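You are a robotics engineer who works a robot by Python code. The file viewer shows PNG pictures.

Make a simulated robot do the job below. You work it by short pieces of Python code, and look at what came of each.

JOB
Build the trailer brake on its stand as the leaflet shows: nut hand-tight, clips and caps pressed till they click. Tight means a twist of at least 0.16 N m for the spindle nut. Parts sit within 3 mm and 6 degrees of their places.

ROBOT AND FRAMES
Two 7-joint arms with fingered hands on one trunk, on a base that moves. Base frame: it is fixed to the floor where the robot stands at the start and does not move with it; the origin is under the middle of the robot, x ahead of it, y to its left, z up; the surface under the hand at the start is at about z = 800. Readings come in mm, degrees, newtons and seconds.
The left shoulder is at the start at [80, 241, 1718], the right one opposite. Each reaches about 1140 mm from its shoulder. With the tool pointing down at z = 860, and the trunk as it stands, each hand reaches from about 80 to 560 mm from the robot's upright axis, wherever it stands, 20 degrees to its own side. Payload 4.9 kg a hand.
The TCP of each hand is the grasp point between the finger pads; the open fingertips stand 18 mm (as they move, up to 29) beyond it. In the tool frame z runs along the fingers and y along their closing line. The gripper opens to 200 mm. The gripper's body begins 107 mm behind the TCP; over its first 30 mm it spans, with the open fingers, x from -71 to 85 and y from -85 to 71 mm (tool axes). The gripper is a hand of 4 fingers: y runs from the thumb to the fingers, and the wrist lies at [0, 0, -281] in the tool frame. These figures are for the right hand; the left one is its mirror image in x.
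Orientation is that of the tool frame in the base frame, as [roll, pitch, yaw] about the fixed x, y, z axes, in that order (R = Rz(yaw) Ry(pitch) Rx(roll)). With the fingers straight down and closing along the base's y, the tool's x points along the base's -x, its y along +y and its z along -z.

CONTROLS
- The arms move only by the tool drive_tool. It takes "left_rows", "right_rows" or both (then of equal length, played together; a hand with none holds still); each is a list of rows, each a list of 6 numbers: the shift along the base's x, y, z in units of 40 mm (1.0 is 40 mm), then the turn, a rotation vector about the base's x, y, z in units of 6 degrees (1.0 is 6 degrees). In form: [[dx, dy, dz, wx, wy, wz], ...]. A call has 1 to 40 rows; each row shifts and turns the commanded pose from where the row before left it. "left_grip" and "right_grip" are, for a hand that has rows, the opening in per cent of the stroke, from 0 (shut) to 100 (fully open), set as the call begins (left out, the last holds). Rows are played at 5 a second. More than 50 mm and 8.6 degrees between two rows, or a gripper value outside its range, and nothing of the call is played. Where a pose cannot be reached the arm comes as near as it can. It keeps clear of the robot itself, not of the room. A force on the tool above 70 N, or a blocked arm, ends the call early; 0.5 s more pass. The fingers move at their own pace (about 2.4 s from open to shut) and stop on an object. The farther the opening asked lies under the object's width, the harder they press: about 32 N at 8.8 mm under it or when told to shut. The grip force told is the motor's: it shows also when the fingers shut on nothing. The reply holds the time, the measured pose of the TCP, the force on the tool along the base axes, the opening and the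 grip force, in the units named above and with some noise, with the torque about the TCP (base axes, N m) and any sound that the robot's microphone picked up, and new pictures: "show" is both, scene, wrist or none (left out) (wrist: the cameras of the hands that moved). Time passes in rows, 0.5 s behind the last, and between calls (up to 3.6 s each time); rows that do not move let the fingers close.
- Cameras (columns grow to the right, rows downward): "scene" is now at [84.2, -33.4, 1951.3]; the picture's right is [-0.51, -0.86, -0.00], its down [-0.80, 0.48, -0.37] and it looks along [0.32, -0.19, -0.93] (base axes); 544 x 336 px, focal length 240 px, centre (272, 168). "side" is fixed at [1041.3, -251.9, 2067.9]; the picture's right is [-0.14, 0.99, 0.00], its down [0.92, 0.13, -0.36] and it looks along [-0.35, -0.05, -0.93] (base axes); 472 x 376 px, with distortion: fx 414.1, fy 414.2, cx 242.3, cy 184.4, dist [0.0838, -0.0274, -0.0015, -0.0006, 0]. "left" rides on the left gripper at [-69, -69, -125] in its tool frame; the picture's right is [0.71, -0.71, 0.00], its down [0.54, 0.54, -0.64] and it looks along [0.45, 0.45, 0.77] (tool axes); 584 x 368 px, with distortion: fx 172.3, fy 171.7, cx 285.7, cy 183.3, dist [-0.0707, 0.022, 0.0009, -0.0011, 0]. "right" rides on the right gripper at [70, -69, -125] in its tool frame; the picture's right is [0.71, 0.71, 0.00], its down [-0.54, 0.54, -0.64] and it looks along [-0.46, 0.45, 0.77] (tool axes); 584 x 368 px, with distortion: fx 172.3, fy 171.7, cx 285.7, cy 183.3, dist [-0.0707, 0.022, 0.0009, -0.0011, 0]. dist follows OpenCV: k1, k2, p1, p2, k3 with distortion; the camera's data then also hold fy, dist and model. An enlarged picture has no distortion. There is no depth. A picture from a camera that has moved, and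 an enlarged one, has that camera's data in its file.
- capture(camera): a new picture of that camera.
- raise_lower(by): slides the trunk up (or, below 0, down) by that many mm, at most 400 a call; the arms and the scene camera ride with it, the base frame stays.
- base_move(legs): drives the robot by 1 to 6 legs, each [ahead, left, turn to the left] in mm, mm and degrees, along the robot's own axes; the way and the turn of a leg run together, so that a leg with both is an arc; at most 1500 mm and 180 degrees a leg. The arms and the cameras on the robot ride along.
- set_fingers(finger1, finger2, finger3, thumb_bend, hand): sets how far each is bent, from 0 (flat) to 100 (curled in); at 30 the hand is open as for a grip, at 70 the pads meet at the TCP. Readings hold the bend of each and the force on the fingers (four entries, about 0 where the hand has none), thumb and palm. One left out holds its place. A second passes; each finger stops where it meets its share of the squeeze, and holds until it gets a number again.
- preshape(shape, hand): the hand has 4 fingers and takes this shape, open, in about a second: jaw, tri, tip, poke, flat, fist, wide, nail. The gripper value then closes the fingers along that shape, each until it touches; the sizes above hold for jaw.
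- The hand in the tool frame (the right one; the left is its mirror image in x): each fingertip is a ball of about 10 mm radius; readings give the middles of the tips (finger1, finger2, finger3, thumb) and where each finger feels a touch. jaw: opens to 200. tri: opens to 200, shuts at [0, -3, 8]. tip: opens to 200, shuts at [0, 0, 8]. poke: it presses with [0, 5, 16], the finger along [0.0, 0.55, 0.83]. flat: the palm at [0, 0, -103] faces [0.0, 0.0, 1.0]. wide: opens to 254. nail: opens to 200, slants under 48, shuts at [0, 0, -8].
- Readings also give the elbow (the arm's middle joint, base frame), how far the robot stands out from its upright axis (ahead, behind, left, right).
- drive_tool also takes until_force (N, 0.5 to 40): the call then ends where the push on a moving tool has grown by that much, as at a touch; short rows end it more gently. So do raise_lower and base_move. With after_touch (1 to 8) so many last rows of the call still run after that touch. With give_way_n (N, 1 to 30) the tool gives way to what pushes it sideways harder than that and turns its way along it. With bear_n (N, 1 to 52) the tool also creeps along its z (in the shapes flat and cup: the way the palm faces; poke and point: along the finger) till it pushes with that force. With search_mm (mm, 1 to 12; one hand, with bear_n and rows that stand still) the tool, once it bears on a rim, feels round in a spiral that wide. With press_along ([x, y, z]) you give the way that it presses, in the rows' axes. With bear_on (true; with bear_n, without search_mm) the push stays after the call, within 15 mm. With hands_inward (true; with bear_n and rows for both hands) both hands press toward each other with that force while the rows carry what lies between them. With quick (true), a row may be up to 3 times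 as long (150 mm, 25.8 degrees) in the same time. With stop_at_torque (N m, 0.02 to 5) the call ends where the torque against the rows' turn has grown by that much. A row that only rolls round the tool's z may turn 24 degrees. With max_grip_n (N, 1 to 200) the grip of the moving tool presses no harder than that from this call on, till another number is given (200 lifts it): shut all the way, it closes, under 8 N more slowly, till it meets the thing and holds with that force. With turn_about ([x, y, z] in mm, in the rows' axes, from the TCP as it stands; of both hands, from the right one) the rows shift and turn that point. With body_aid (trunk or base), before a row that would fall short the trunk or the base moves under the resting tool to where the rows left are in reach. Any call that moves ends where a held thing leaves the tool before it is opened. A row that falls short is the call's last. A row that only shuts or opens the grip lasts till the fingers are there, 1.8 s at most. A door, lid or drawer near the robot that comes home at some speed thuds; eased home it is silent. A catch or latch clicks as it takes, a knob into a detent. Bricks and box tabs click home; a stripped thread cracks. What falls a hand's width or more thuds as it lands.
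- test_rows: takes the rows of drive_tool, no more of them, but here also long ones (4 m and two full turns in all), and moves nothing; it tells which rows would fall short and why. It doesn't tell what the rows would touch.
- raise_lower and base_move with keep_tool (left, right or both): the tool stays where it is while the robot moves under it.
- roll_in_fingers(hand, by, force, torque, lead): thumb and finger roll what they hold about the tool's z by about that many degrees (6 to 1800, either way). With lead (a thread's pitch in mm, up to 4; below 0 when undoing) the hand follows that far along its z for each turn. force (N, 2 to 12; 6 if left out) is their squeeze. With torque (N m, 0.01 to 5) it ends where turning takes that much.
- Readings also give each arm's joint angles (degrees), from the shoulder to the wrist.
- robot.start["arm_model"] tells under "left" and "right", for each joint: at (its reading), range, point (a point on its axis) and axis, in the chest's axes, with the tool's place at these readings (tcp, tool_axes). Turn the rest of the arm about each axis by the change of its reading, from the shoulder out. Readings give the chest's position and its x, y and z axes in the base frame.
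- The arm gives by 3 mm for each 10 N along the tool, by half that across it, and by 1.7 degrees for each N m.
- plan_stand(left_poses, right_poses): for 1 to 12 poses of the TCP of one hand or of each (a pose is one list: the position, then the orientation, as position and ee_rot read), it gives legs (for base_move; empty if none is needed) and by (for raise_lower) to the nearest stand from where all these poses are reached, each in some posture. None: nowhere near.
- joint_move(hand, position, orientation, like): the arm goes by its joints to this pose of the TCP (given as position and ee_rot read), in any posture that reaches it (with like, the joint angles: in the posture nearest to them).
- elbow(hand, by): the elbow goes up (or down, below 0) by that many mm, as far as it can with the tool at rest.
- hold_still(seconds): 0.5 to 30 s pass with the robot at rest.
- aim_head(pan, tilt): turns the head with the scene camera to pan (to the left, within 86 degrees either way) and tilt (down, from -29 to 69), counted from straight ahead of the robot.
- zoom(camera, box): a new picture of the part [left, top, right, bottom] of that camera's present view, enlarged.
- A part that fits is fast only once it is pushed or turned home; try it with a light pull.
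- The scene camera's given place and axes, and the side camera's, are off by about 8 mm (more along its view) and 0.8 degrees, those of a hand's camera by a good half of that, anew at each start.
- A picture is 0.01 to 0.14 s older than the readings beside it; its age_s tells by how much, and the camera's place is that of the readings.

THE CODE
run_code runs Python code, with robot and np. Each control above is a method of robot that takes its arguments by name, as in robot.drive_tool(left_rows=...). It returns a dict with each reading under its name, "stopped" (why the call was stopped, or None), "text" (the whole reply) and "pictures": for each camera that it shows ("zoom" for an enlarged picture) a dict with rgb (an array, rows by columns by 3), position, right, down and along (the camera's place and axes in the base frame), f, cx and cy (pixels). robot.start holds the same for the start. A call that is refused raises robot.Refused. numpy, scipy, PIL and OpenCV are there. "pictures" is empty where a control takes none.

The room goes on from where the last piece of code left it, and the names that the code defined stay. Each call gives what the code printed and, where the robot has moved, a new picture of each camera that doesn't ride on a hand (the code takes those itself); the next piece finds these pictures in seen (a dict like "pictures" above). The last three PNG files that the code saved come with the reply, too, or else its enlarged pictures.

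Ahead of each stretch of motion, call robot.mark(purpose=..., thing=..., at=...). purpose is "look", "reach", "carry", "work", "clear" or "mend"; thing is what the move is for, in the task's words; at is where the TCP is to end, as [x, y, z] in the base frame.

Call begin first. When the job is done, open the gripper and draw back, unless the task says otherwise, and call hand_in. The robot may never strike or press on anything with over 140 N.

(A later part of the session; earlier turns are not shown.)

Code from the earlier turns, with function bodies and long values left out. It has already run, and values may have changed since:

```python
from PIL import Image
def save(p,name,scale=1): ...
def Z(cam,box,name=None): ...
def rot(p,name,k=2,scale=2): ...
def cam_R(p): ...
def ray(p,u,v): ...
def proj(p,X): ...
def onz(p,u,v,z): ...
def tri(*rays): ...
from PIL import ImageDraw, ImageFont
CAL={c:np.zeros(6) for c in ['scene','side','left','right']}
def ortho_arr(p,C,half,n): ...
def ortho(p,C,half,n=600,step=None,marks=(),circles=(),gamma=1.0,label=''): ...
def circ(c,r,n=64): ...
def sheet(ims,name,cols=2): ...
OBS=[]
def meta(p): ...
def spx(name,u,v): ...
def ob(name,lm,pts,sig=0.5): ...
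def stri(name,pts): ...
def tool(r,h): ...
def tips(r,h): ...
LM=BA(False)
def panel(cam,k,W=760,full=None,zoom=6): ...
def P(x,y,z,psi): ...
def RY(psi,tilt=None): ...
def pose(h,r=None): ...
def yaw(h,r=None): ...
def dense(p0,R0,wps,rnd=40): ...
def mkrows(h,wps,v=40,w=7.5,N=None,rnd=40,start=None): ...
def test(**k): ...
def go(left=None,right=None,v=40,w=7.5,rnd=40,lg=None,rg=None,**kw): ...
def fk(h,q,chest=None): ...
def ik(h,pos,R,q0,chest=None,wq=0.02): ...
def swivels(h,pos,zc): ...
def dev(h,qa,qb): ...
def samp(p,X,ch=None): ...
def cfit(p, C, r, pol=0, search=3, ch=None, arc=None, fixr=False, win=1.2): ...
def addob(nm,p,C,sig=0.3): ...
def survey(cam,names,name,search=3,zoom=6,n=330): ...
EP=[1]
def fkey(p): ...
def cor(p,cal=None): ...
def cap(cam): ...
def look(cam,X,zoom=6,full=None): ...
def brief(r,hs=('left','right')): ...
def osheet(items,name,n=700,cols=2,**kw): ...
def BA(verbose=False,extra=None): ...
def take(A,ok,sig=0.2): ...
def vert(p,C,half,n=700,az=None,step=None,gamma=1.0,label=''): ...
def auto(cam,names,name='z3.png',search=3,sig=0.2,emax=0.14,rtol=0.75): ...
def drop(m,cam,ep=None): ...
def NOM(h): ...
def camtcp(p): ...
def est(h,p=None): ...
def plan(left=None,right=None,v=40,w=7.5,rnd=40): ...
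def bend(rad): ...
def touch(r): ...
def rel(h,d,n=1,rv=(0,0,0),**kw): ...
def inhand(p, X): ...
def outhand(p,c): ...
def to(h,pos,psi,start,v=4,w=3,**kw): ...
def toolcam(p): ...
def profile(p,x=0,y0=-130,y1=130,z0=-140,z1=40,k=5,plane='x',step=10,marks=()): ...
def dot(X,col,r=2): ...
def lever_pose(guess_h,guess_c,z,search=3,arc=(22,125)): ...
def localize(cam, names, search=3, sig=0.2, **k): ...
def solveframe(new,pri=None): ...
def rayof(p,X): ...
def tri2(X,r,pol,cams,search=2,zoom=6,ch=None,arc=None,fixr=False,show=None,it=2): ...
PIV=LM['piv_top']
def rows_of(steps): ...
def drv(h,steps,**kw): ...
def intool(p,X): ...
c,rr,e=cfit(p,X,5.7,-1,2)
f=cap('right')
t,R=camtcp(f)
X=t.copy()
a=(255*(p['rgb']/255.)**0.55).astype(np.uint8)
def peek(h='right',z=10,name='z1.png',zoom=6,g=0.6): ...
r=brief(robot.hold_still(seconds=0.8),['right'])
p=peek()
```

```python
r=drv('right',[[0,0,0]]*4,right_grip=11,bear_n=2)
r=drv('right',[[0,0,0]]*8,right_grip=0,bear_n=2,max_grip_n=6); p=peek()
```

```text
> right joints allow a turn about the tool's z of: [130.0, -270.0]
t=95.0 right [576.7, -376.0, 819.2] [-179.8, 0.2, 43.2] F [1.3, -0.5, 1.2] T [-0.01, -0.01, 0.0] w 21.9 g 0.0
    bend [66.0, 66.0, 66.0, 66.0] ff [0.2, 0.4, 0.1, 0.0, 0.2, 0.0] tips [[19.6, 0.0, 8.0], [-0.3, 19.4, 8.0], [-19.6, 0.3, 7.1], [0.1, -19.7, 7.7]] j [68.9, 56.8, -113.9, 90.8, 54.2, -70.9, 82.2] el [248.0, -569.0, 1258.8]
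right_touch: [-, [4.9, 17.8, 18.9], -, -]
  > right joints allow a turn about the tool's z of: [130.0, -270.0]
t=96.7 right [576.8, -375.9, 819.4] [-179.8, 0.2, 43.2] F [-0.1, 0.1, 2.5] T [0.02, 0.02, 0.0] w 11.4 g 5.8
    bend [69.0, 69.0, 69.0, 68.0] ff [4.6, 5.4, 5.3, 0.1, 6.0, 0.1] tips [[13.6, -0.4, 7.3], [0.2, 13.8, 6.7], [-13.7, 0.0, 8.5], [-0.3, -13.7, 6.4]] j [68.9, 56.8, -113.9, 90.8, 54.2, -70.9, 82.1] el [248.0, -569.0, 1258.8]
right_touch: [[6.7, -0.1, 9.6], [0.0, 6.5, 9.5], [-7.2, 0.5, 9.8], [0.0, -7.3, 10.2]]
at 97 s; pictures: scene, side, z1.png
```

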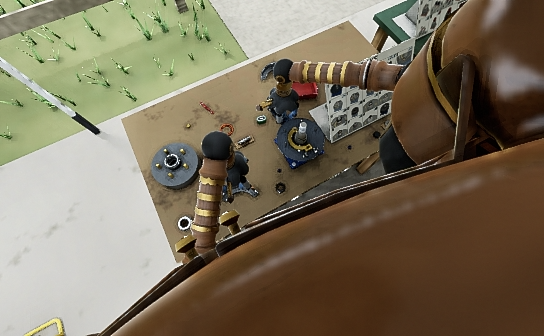

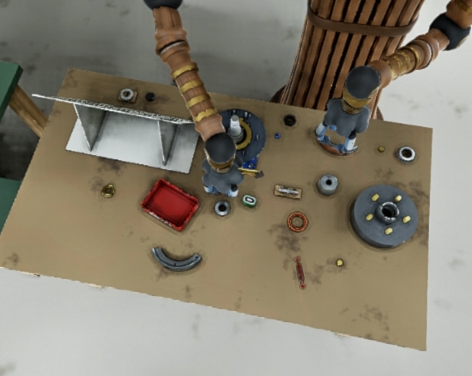

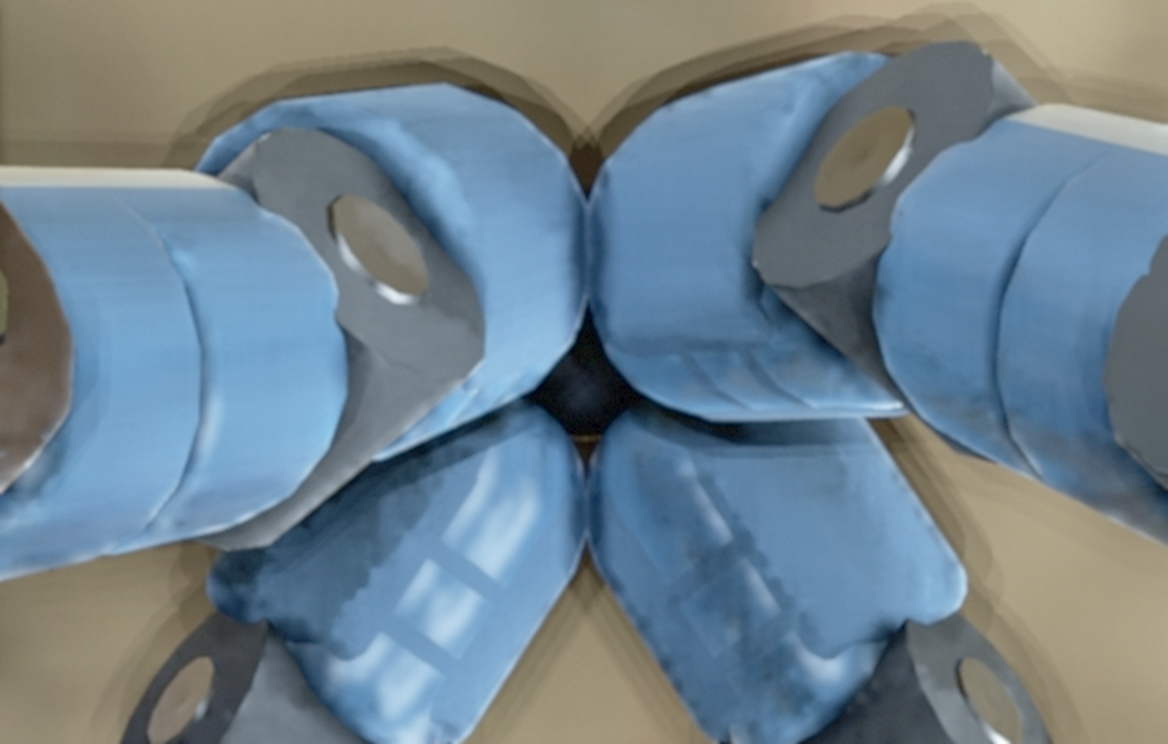

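```python
robot.mark(purpose="carry",thing="lever clip",at=[577,-376,860])
r=drv('right',[[0,0,3],[0,0,6],[0,0,8],[0,0,8],[0,0,8],[0,0,7]]); p=peek()
```

```text
STOPPED: stopped in row 5 (right hand): the held thing left the tool; the commanded pose is now the measured one
  > right joints allow a turn about the tool's z of: [130.0, -270.0]
  > stopped in row 5 (right hand): the held thing left the tool; the commanded pose is now the measured one
t=98.1 right [577.6, -376.4, 841.5] [-179.8, 0.2, 43.2] F [0.0, -0.4, -0.2] T [-0.02, -0.02, 0.0] w 1.4 g 0.0
    bend [69.0, 68.0, 69.0, 70.0] ff [0.1, 0.1, 0.0, 0.1, 0.1, 0.0] tips [[12.1, -0.2, 9.9], [-0.2, 13.2, 9.1], [-11.6, -0.4, 8.9], [-0.3, -11.5, 9.0]] j [69.7, 57.8, -112.7, 93.5, 54.8, -73.1, 82.6] el [242.2, -575.5, 1267.5]
at 98 s; pictures: scene, side, z1.png
```

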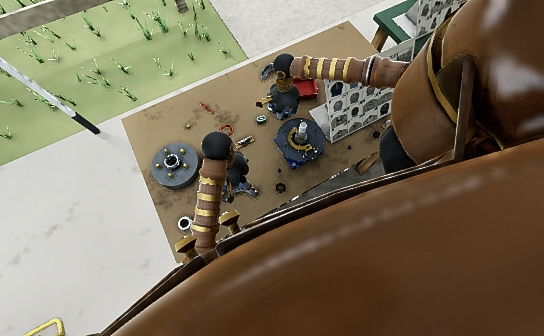

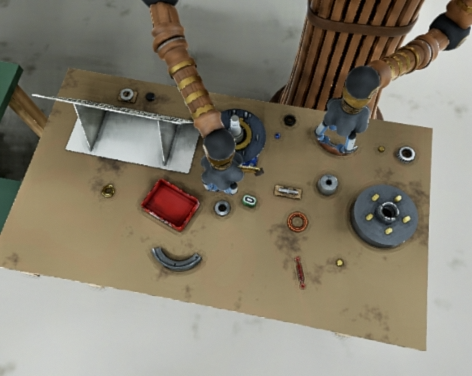

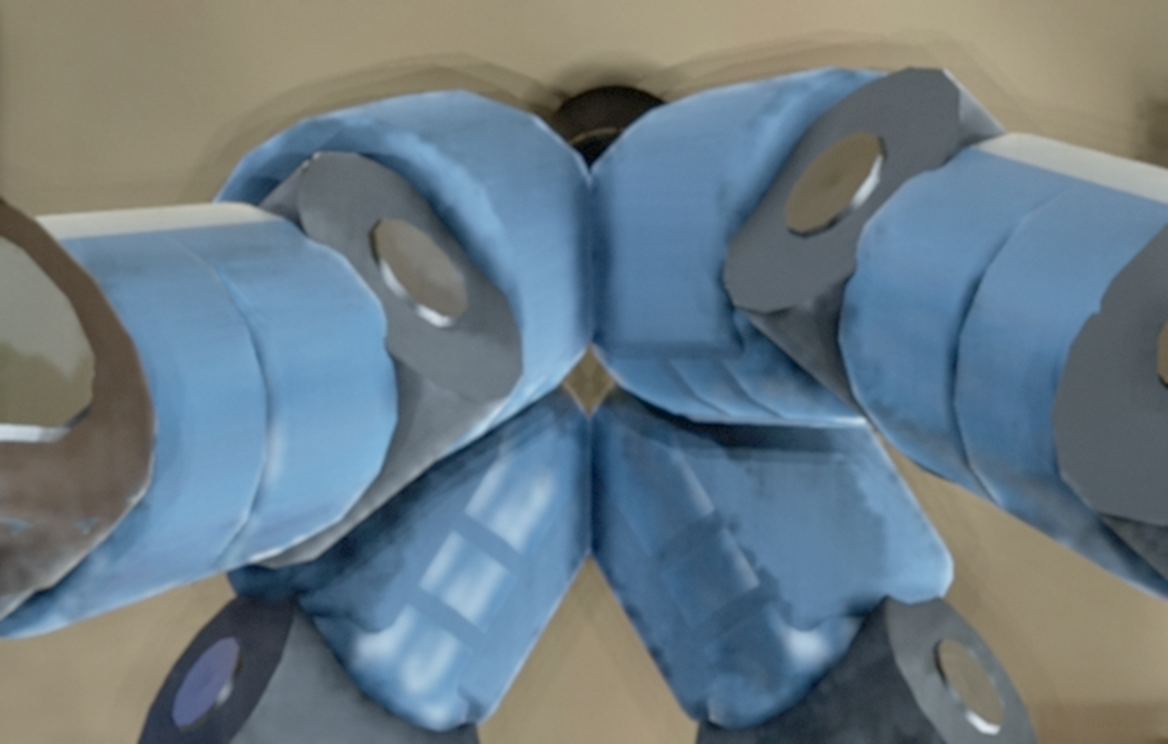

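```python
robot.mark(purpose="mend",thing="lever clip",at=[578,-376,830])
r=drv('right',[[0,0,10],[0,0,22],[0,0,22],[0,0,10]],right_grip=40)
r=brief(robot.preshape(shape='nail',hand='right'),['right'])
localize('right',['obear','shoeB_end','shoeB_mid','FL_top','FR_top','HL_top','HR_top','piv_top','sp_top'])
X=np.array([577.7,-375.7,810.7]); p=look('right',X); c,rr,e=cfit(p,X,5.8,0,3); print(c,rr,e)
ps=look('scene',X); osheet([(p,X,14),(ps,X,14)],'z1.png',n=500,gamma=0.6,circles=[(c,rr)])
```

```text
> right joints allow a turn about the tool's z of: [130.0, -270.0]
t=99.4 right [578.8, -377.5, 906.2] [-179.9, 0.1, 43.2] F [-0.5, 0.3, 0.4] T [-0.01, 0.0, -0.02] w 80.6 g 0.0
    bend [54.0, 54.0, 54.0, 54.0] ff [0.0, 0.0, 0.1, 0.0, 0.1, 0.1] tips [[49.1, 0.2, 7.8], [0.0, 49.1, 8.3], [-48.4, -0.8, 7.6], [-0.5, -50.5, 7.4]] j [71.2, 61.6, -109.9, 100.9, 57.6, -78.3, 85.0] el [245.1, -595.4, 1294.9]
t=100.3 right [578.9, -377.9, 906.3] [-179.8, 0.2, 43.2] F [-0.2, -0.4, 0.9] T [-0.02, 0.01, 0.0] w 189.3 g 0.0
    bend [0.0, 30.0, 0.0, 32.0] ff [0.0, 0.0, 0.0, 0.0, 0.0, 0.0] tips [[143.0, -0.2, -10.7], [-0.1, 109.6, 8.2], [-142.0, -0.1, -10.0], [1.1, -108.6, 7.3]] j [71.2, 61.6, -109.9, 100.8, 57.7, -78.4, 84.9] el [245.1, -595.4, 1294.9]
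right obear [0.84 0.41] r 13.70 e 0.03 ok
right shoeB_end [-4.06  1.24] r 3.11 e 0.36 --
right shoeB_mid [0.14 2.77] r 2.66 e 0.31 --
right FL_top [-0.39 -3.14] r 2.00 e 0.16 --
right FR_top [2.92 0.88] r 1.71 e 0.15 --
right HL_top [2.89 0.52] r 2.11 e 0.19 --
right HR_top [2.89 3.44] r 1.94 e 0.30 --
right piv_top [1.57 0.28] r 3.39 e 0.25 --
frame ('right', 45) [-0.66  0.25  0.29 -0.01 -0.03 -0.  ] res 0.11591723181979319
[ 579.96 -373.22  810.7 ] 6.527608431745651 0.10251307030715626
at 100 s; pictures: scene, side, z1.png
```

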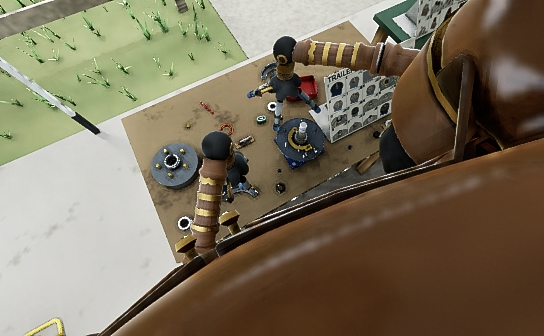

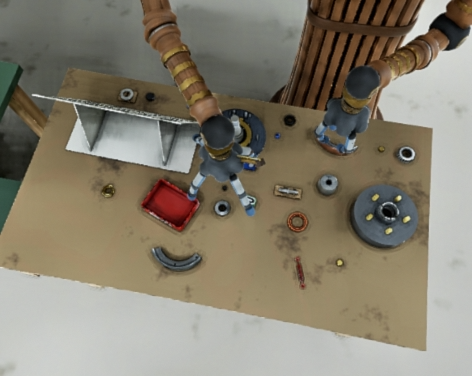

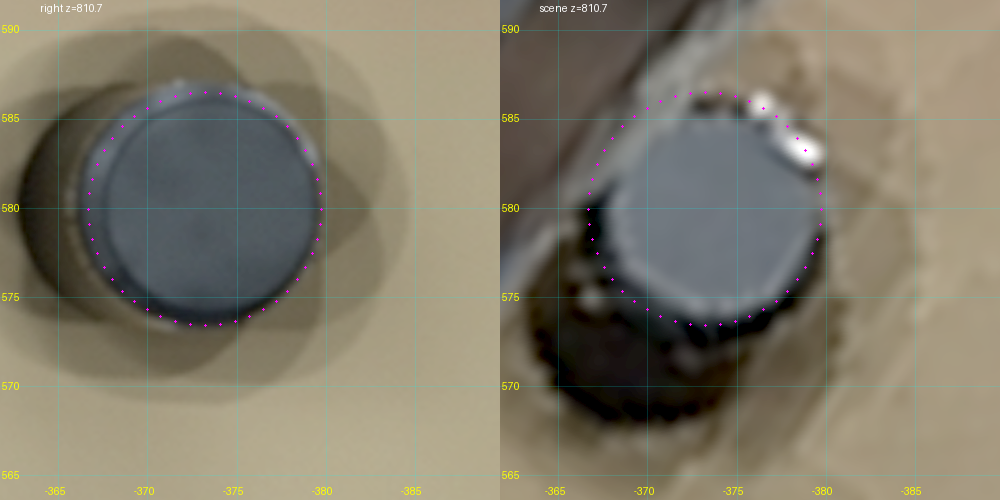

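```python
CL=np.array([580,-373.6,810.7]); t,R=est('right'); d=CL-t
dz=[-1,-2,-2,-3,-4,-6,-9,-11,-11,-10,-8,-5,-3]; print(sum(dz),t)
r=drv('right',[[d[0]/4*(i<4),d[1]/4*(i<4),z] for i,z in enumerate(dz)],right_grip=12)
f=cap('right'); p=look('right',CL,6,f); c,rr,e=cfit(p,CL,6.5,0,3); print(c,rr,e,intool(p,c))
peek(z=12,zoom=4); profile(look('right',camtcp(f)[0]+[0,0,10],2.2),0,y0=-70,y1=70,z0=-60,z1=40,k=8).save('z2.png')
```

```text
-75 [ 577.43 -376.37  905.84]
  > right joints allow a turn about the tool's z of: [130.0, -270.0]
t=103.6 right [580.1, -373.9, 830.1] [-179.8, 0.2, 43.2] F [0.0, -0.7, -0.4] T [0.03, 0.0, 0.01] w 27.6 g 1.4
    bend [0.0, 71.0, 0.0, 59.0] ff [0.1, 0.1, 0.1, 0.0, 0.0, 0.0] tips [[146.2, -0.7, -12.9], [-0.5, 22.5, -7.3], [-145.9, -0.4, -13.2], [-0.1, -25.6, -8.2]] j [68.8, 57.2, -113.0, 91.8, 54.5, -72.1, 82.4] el [247.7, -567.5, 1261.2]
[ 581.38 -372.51  810.7 ] 6.750750506546382 0.12953454569802297 [ 0.14  0.24 19.43]
at 104 s; pictures: scene, side, z1.png, z2.png
```

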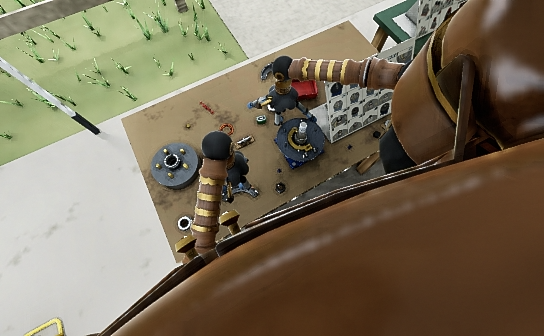

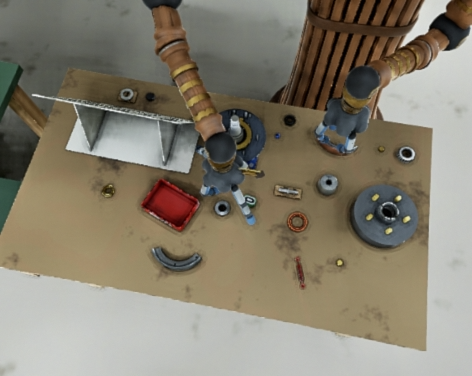

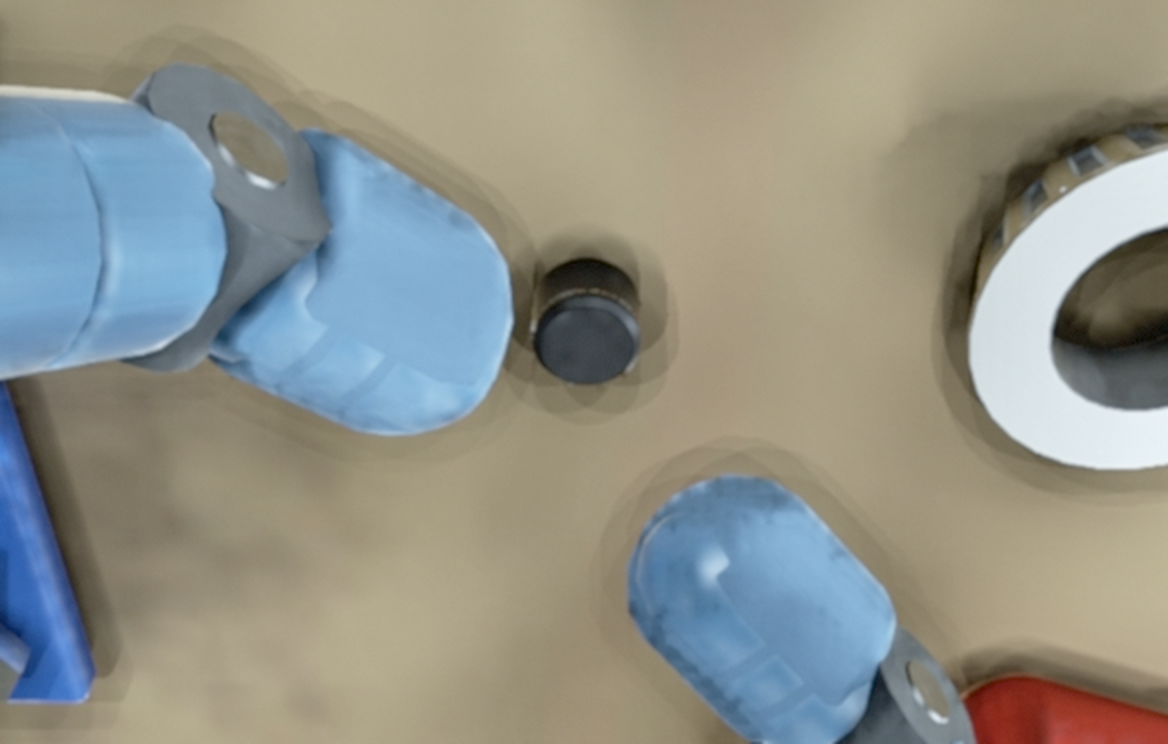

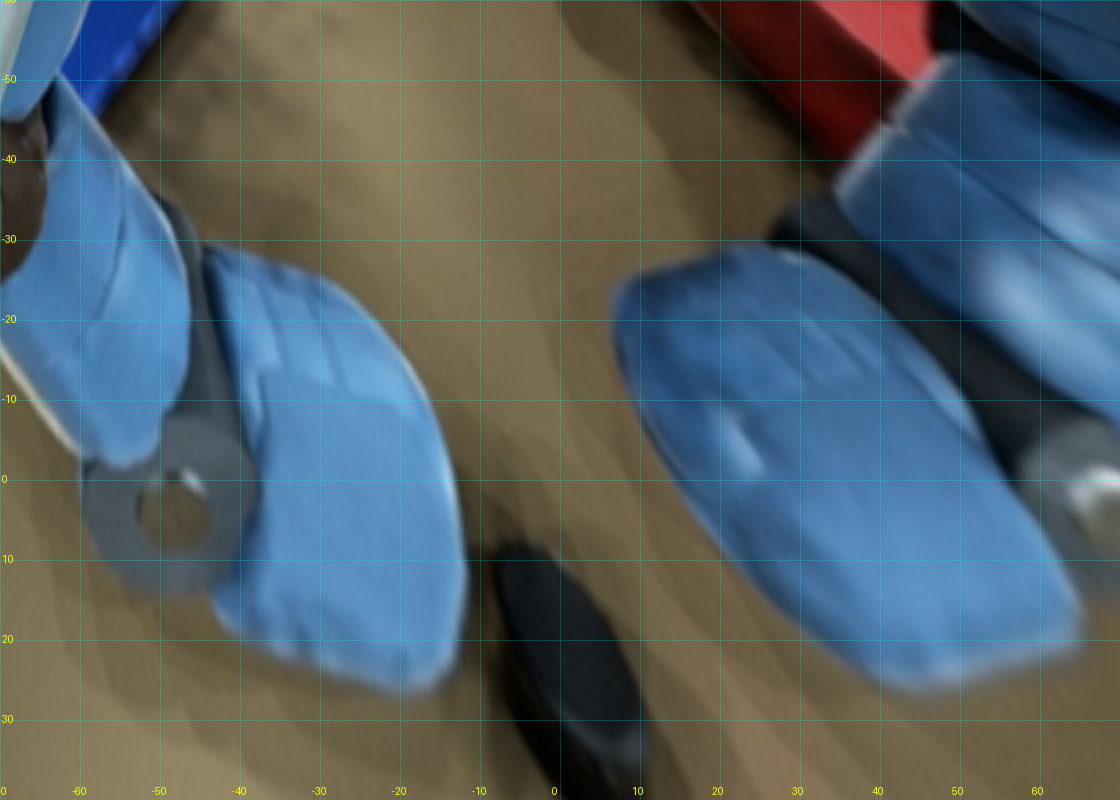

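```python
r=drv('right',[[0,0,-5]]*4+[[0,0,-2.5]]*4,until_force=2.5)
f=cap('right'); p=look('right',CL,6,f); c,rr,e=cfit(p,CL,6.5,0,3); print(c,rr,e,intool(p,c)); peek(z=-5,zoom=4)
```

```text
STOPPED: stopped in row 8 (right hand): the force on the tool changed by as much as was asked; the commanded pose now lies on the row's line, as far along as the tool got
  > right joints allow a turn about the tool's z of: [130.0, -270.0]
  > stopped in row 8 (right hand): the force on the tool changed by as much as was asked; the commanded pose now lies on the row's line, as far along as the tool got
t=105.9 right [581.1, -373.4, 802.4] [-179.9, 0.2, 43.2] F [0.0, 0.3, -0.4] T [-0.03, -0.01, 0.01] w 23.5 g 0.1
    bend [0.0, 71.0, 0.0, 60.0] ff [0.0, 0.3, 0.0, 0.0, 0.0, 0.0] tips [[145.8, 0.3, -13.6], [-0.5, 22.5, -7.3], [-145.9, -0.4, -13.2], [0.6, -22.2, -8.0]] j [68.0, 55.1, -113.4, 88.1, 53.3, -70.0, 81.0] el [247.6, -556.0, 1249.4]
right_touch: [-, [-0.4, 22.2, 1.3], -, -]
[ 581.21 -371.35  810.7 ] 7.051003349694646 0.19791101058299712 [-0.03 -0.14 -8.53]
at 106 s; pictures: scene, side, z1.png
```

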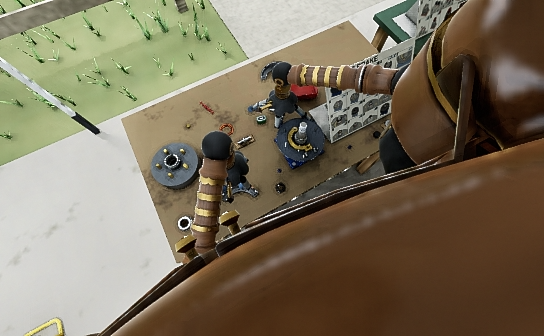

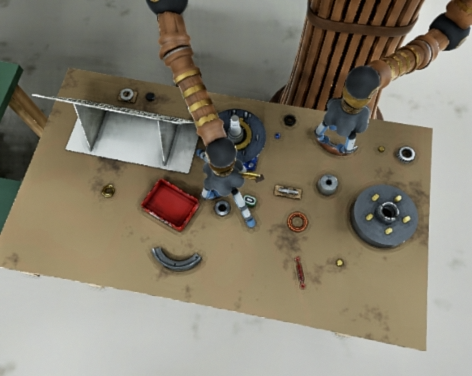

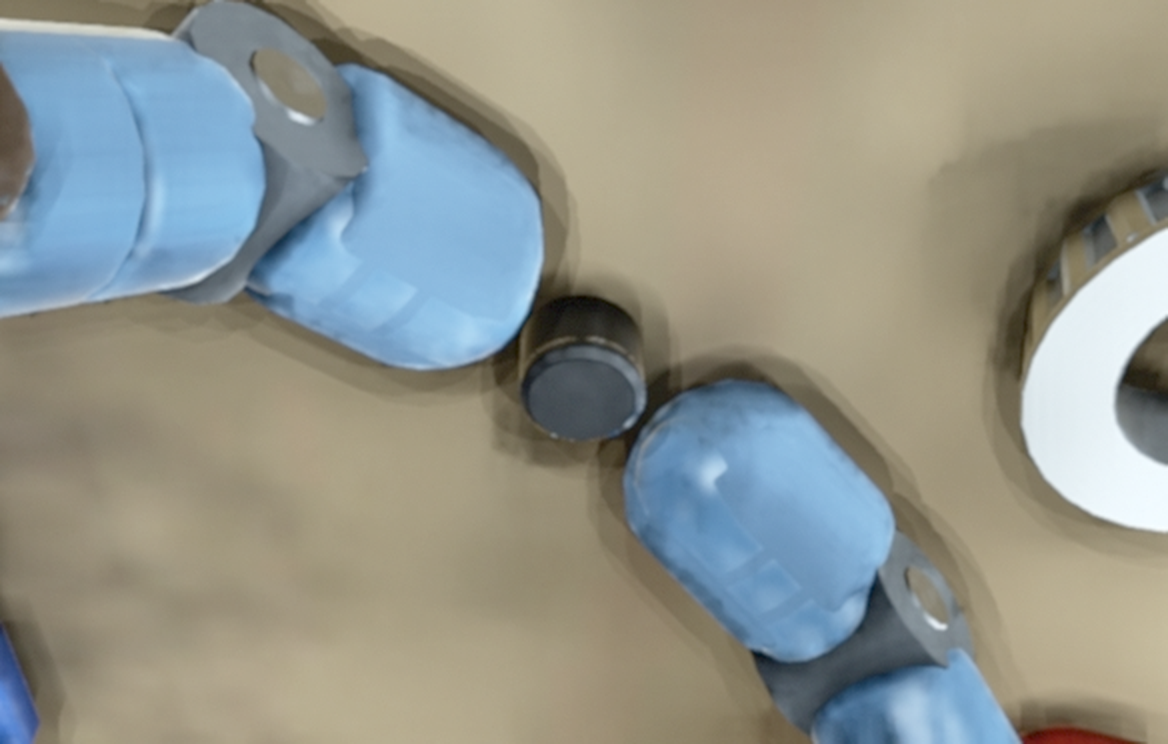

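```python
r=drv('right',[[0,0,0]]*3,bear_n=3)
r=drv('right',[[0,0,0]]*6,right_grip=0,bear_n=3,max_grip_n=5); p=peek(z=-5,zoom=5)
```

```text
> right joints allow a turn about the tool's z of: [130.0, -270.0]
t=106.7 right [581.3, -373.7, 802.0] [-179.9, 0.2, 43.2] F [-0.2, 0.4, 2.4] T [0.01, -0.01, -0.01] w 24.1 g 0.1
    bend [0.0, 71.0, 0.0, 60.0] ff [0.0, 0.6, 0.0, 0.1, 1.3, 0.0] tips [[145.8, 0.3, -13.6], [-0.2, 20.6, -8.6], [-145.9, -0.4, -13.2], [0.6, -22.2, -8.0]] j [68.0, 55.0, -113.4, 88.0, 53.3, -70.0, 80.9] el [247.6, -556.0, 1249.4]
right_touch: [-, [-0.4, 21.5, 0.6], -, [0.5, -21.4, 2.2]]
  > right joints allow a turn about the tool's z of: [130.0, -270.0]
t=108.6 right [582.0, -373.6, 802.2] [-179.9, 0.1, 43.2] F [1.6, 0.8, 7.5] T [-0.01, 0.01, 0.03] w 11.1 g 5.3
    bend [12.0, 73.0, 13.0, 63.0] ff [3.7, 3.7, 3.8, 0.1, 3.7, 0.0] tips [[136.0, -0.4, -5.1], [0.1, 16.3, -7.7], [-135.1, -0.3, -4.4], [-0.3, -13.6, -8.2]] j [68.0, 55.0, -113.2, 87.9, 53.3, -70.1, 80.8] el [247.6, -556.0, 1249.4]
right_touch: [[136.3, 0.0, 2.5], [-0.7, 8.4, -7.4], [-135.0, -0.4, 2.9], [-2.2, -5.8, -7.6]]
at 109 s; pictures: scene, side, z1.png
```

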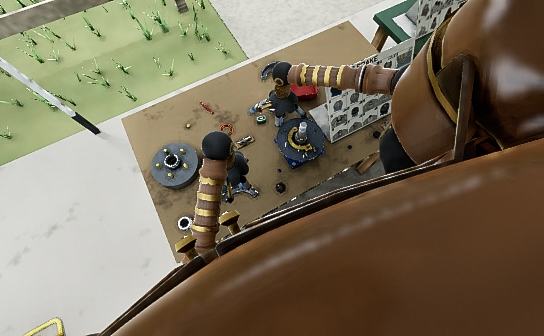

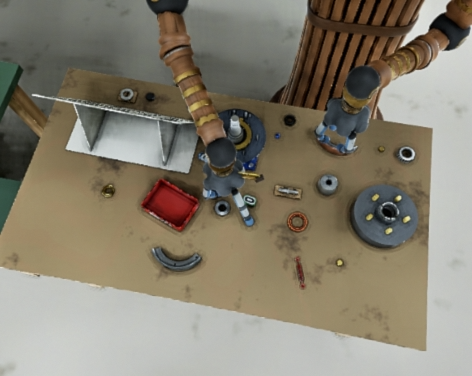

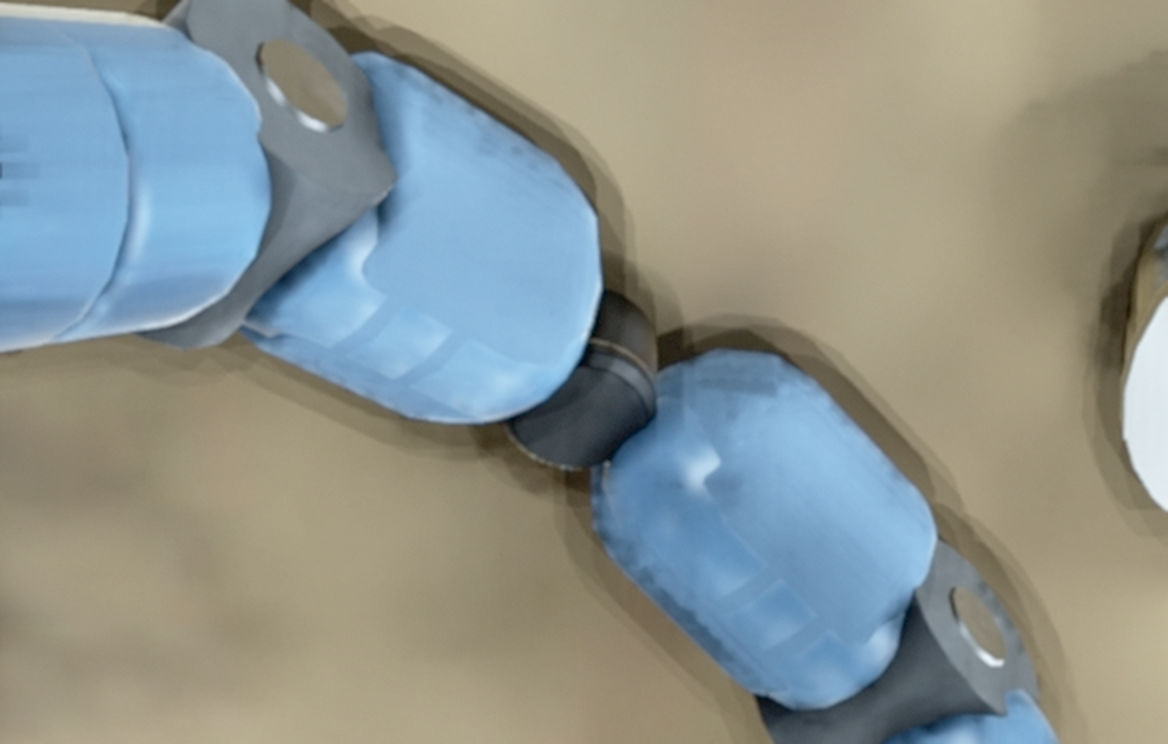

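```python
robot.mark(purpose="carry",thing="lever clip",at=[581,-373,842])
r=drv('right',[[0,0,8]]*5); p=peek(z=-5,zoom=5)
```

```text
> right joints allow a turn about the tool's z of: [130.0, -270.0]
t=110.1 right [581.5, -374.6, 841.1] [-179.9, 0.2, 43.2] F [-0.1, -1.1, -0.2] T [0.0, -0.01, -0.02] w 10.4 g 2.9
    bend [16.0, 73.0, 15.0, 63.0] ff [0.0, 2.7, 0.0, 0.0, 2.7, 0.1] tips [[130.5, 0.4, -2.8], [0.1, 16.3, -7.7], [-131.5, 0.1, -2.0], [-0.3, -13.6, -8.2]] j [69.6, 57.0, -111.8, 93.1, 54.2, -73.9, 82.1] el [244.1, -572.6, 1262.7]
right_touch: [-, [-1.3, 8.5, -8.0], -, [-2.3, -5.5, -8.4]]
at 110 s; pictures: scene, side, z1.png
```

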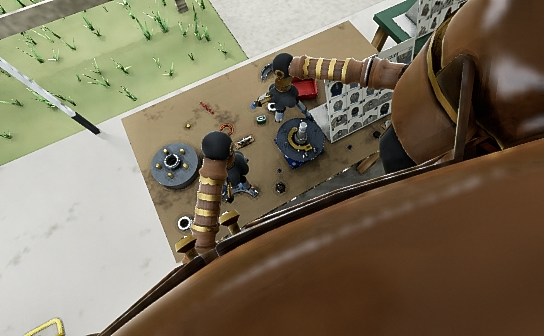

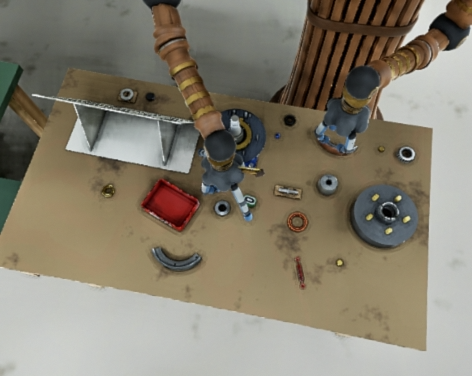

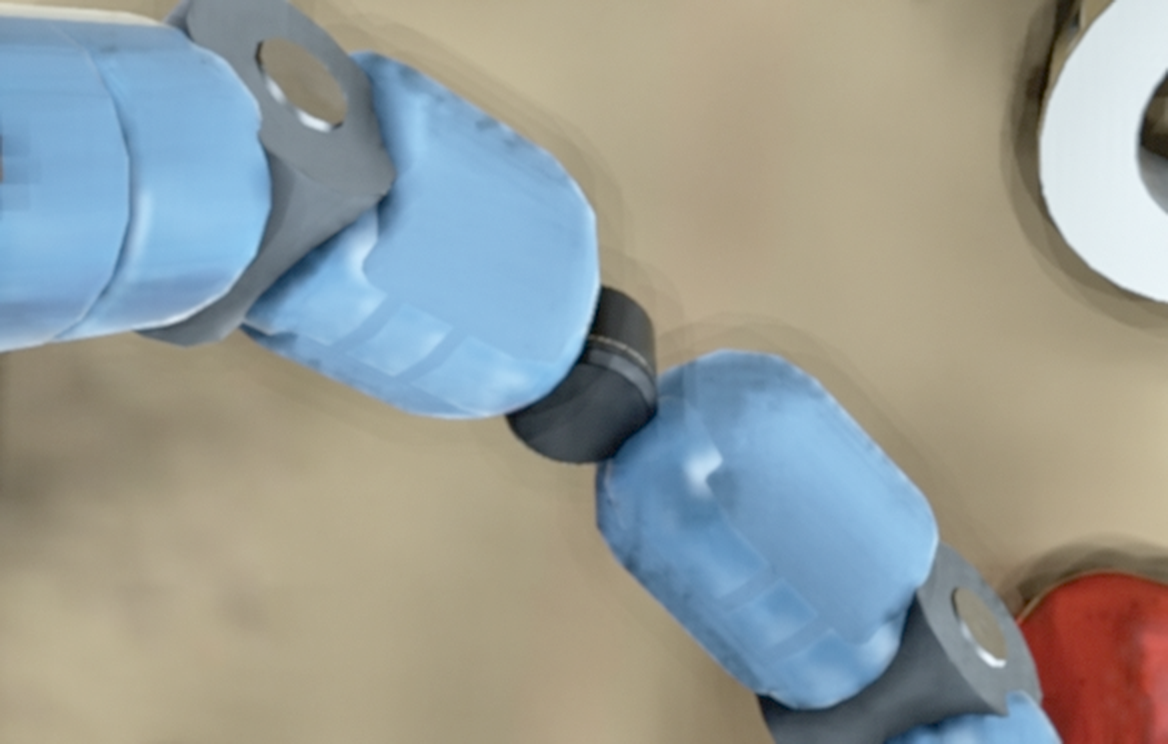

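```python
def overlay(p,curves,name,q=None,k=3,g=0.6,crop=None):
    q=q or cor(p); a=(255*(p['rgb']/255.)**g).astype(np.uint8); im=Image.fromarray(a).resize((a.shape[1]*k,a.shape[0]*k),Image.LANCZOS); d=ImageDraw.Draw(im)
    for X,col in curves:
        for u,v in (proj(q,X)+0.5)*k: d.ellipse([u-1.2,v-1.2,u+1.2,v+1.2],fill=col)
    if crop:
        u,v=((proj(q,np.vstack([c[0] for c in curves]))+0.5)*k).mean(0); im=im.crop((int(u-crop),int(v-crop),int(u+crop),int(v+crop)))
    if name: im.save(name)
    return im
def toolpic(p):
    # a picture whose 'base frame' is the tool frame with z flipped up (x, -y, -z): lets cfit/ortho work in the hand
    q=toolcam(p); M=np.diag([1,-1,-1.]); o=dict(q)
    for k in('position','right','down','along'): o[k]=M@q[k]
    o['cam']='tool'; o['hand']=p['cam']; return o
CAL['tool']=np.zeros(6)
p=peek(z=-5,zoom=6); tp=toolpic(p)
c,rr,e=cfit(tp,[-1,-1,8.0],6.0,0,2,arc=(-20,70),fixr=True); print(c,rr,e)
del CAL['tool']
_cor=cor
def cor(p,cal=None): return p if p['cam']=='tool' else _cor(p,cal)
c=np.array([-0.9,-1.0,8.0])
sheet([overlay(tp,[(circ(c,6.0,60),(255,0,255)),(circ(c-[0,0,.9],6.9,60),(0,255,0)),(circ(c-[0,0,10],6.9,60),(255,255,0))],None,k=5,g=0.45,crop=350),ortho(tp,c,14,700,gamma=0.45,step=2)],'z1.png')
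```

```text
[-1.26 -1.81  8.  ] 6.0 0.24400374974985073
at 110 s; pictures: z1.png
```

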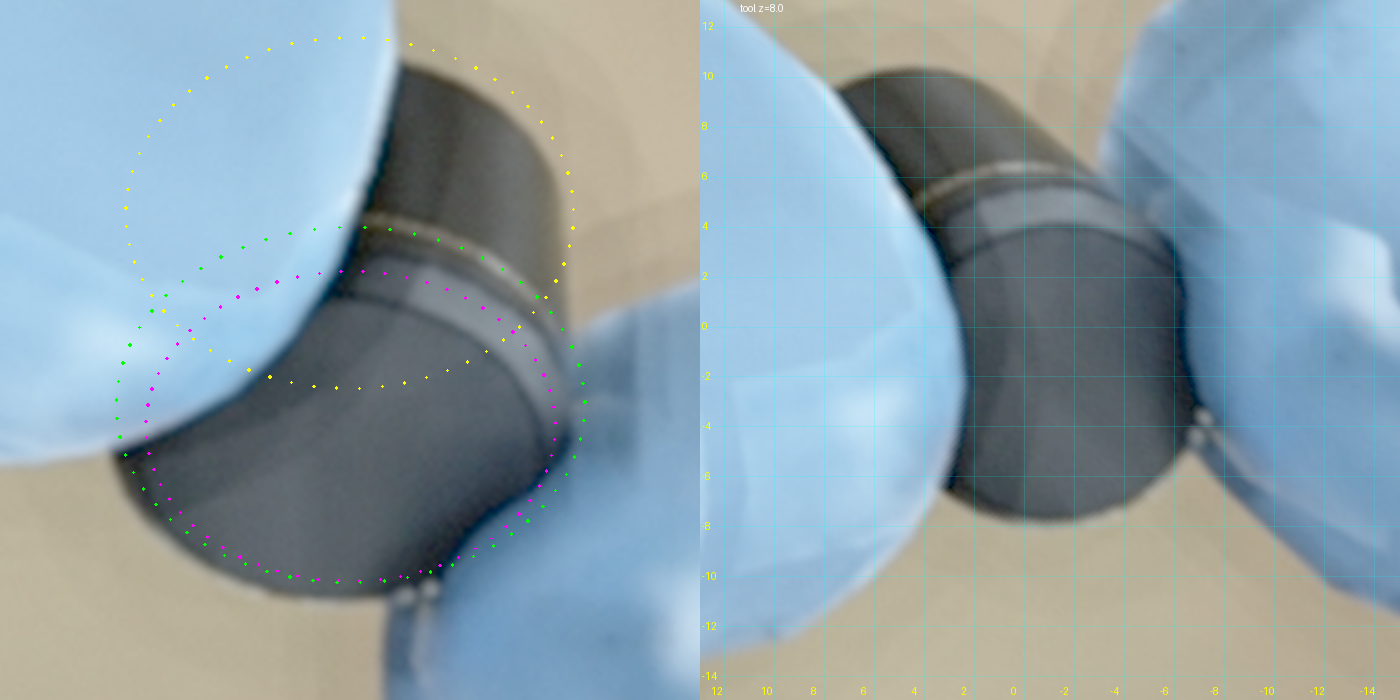

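```python
relC=np.array([-1.4,1.35,1.6]); psi=36.5; Rs=RY(psi); T=PIV-Rs.apply(relC); T[2]=PIV[2]+10+relC[2]; print(T)
robot.mark(purpose="carry",thing="lever clip",at=[float(x) for x in T])
p0=est('right')[0]
r=go(right=[([p0[0]-5,p0[1],925],42),([T[0],T[1],925],psi),(T,psi)],v=25,rnd=22); touch(r)
localize('right',['obear','shoeB_end','shoeB_mid','FL_top','FR_top','HL_top','HR_top','piv_top','s1_top','gcap'],2.5)
p=peek(z=3,zoom=5)
C=PIV+[0,0,10]; osheet([(look('side',C),C,22),(look('scene',C),C,22)],'z2.png',gamma=0.6,marks=[PIV])
```

```text
[ 466.38 -362.28  898.29]
  > right joints allow a turn about the tool's z of: [100.0, -300.0]
t=112.7 right [467.0, -362.1, 894.2] [-180.0, -0.2, 36.6] F [-0.6, -0.1, 0.1] T [0.03, 0.0, 0.0] w 10.5 g 2.8
    bend [15.0, 73.0, 16.0, 63.0] ff [0.1, 2.7, 0.0, 0.1, 2.8, 0.1] tips [[130.5, 0.4, -2.8], [0.1, 16.3, -7.7], [-130.7, -0.1, -2.0], [-0.3, -13.6, -8.2]] j [85.0, 59.5, -120.2, 115.6, 49.0, -80.0, 96.1] el [151.7, -612.4, 1272.9]
right_touch: [-, [-1.4, 7.6, -7.6], -, [-2.6, -5.3, -8.2]]
right obear [0.36 1.88] r 13.44 e 0.46 --
right shoeB_end [-0.15  2.2 ] r 2.87 e 0.05 ok
right shoeB_mid [-0.18  2.37] r 2.83 e 0.04 ok
right FL_top [1.7  2.11] r 1.72 e 0.16 --
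right FR_top [-3.35 -0.37] r 0.47 e 0.07 --
right HL_top [1.43 1.65] r 2.12 e 0.10 ok
right HR_top [1.47 2.85] r 1.79 e 0.13 ok
right piv_top [-2.9  -2.49] r 3.17 e 0.22 --
right s1_top [-2.84 -0.45] r 0.69 e 0.11 --
frame ('right', 51) [-0.64  1.7   0.33 -0.03 -0.04 -0.  ] res 0.3002964806803732
at 113 s; pictures: scene, side, z1.png, z2.png
```

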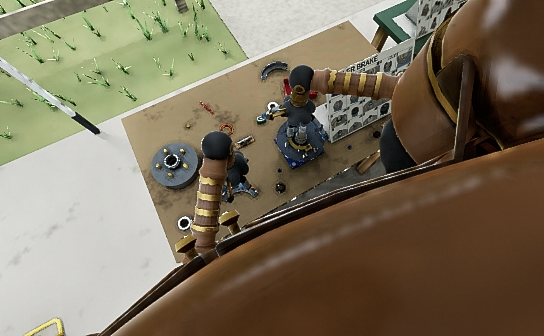

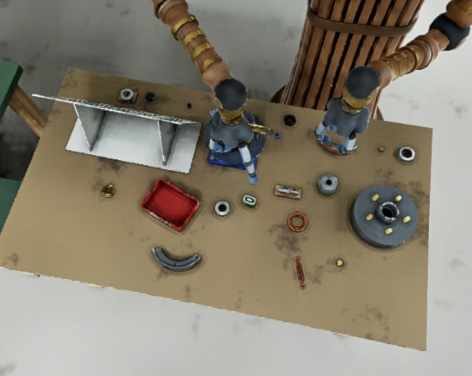

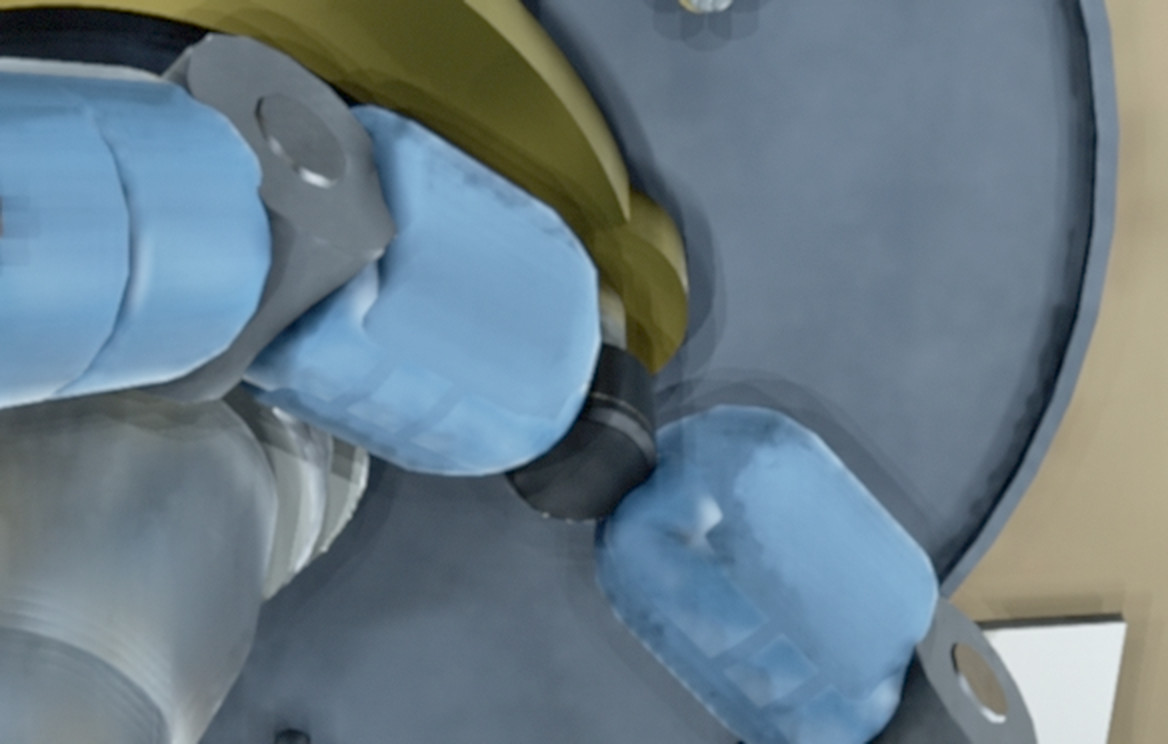

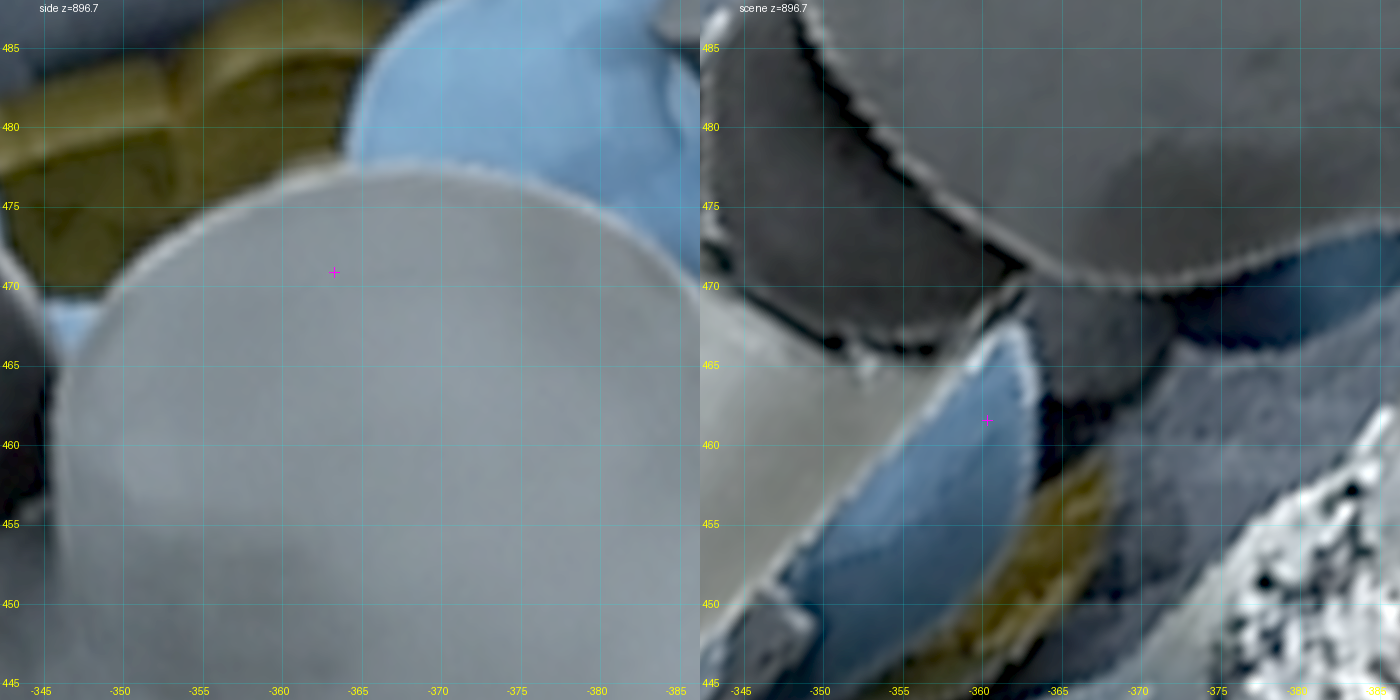

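```python
drop('HL_top','right'); drop('HR_top','right')
solveframe([o for o in OBS if o[1]['cam']=='right' and o[1].get('ep')==EP[0]])
f=cap('right'); t,R=camtcp(f); print(t,'clip bottom',t+R.apply(relC),PIV)
ims=[]
for m in ['FL_top','HL_top','HR_top','FR_top','s1_top']:
    p=look('right',LM[m],6,f); ims.append(ortho(p,LM[m],8,400,gamma=0.6,circles=[(LM[m],1.55)],label=m,step=2))
X=np.array([PIV[0],PIV[1],877.7]); p=look('right',X,6,f); ims.append(ortho(p,X,16,400,gamma=0.6,circles=[(X,11.4),(X,3.75),(PIV,3.1)],step=4))
sheet(ims,'z1.png',cols=3); save(f,'z2.png',2)
```

```text
frame ('right', 51) [-0.2   1.16  0.55 -0.04 -0.04  0.06] res 0.1639565918682706
[ 467.03 -360.94  895.05] clip bottom [ 466.7  -362.86  893.45] [ 466.06 -364.2   886.69]
at 113 s; pictures: z1.png, z2.png
```

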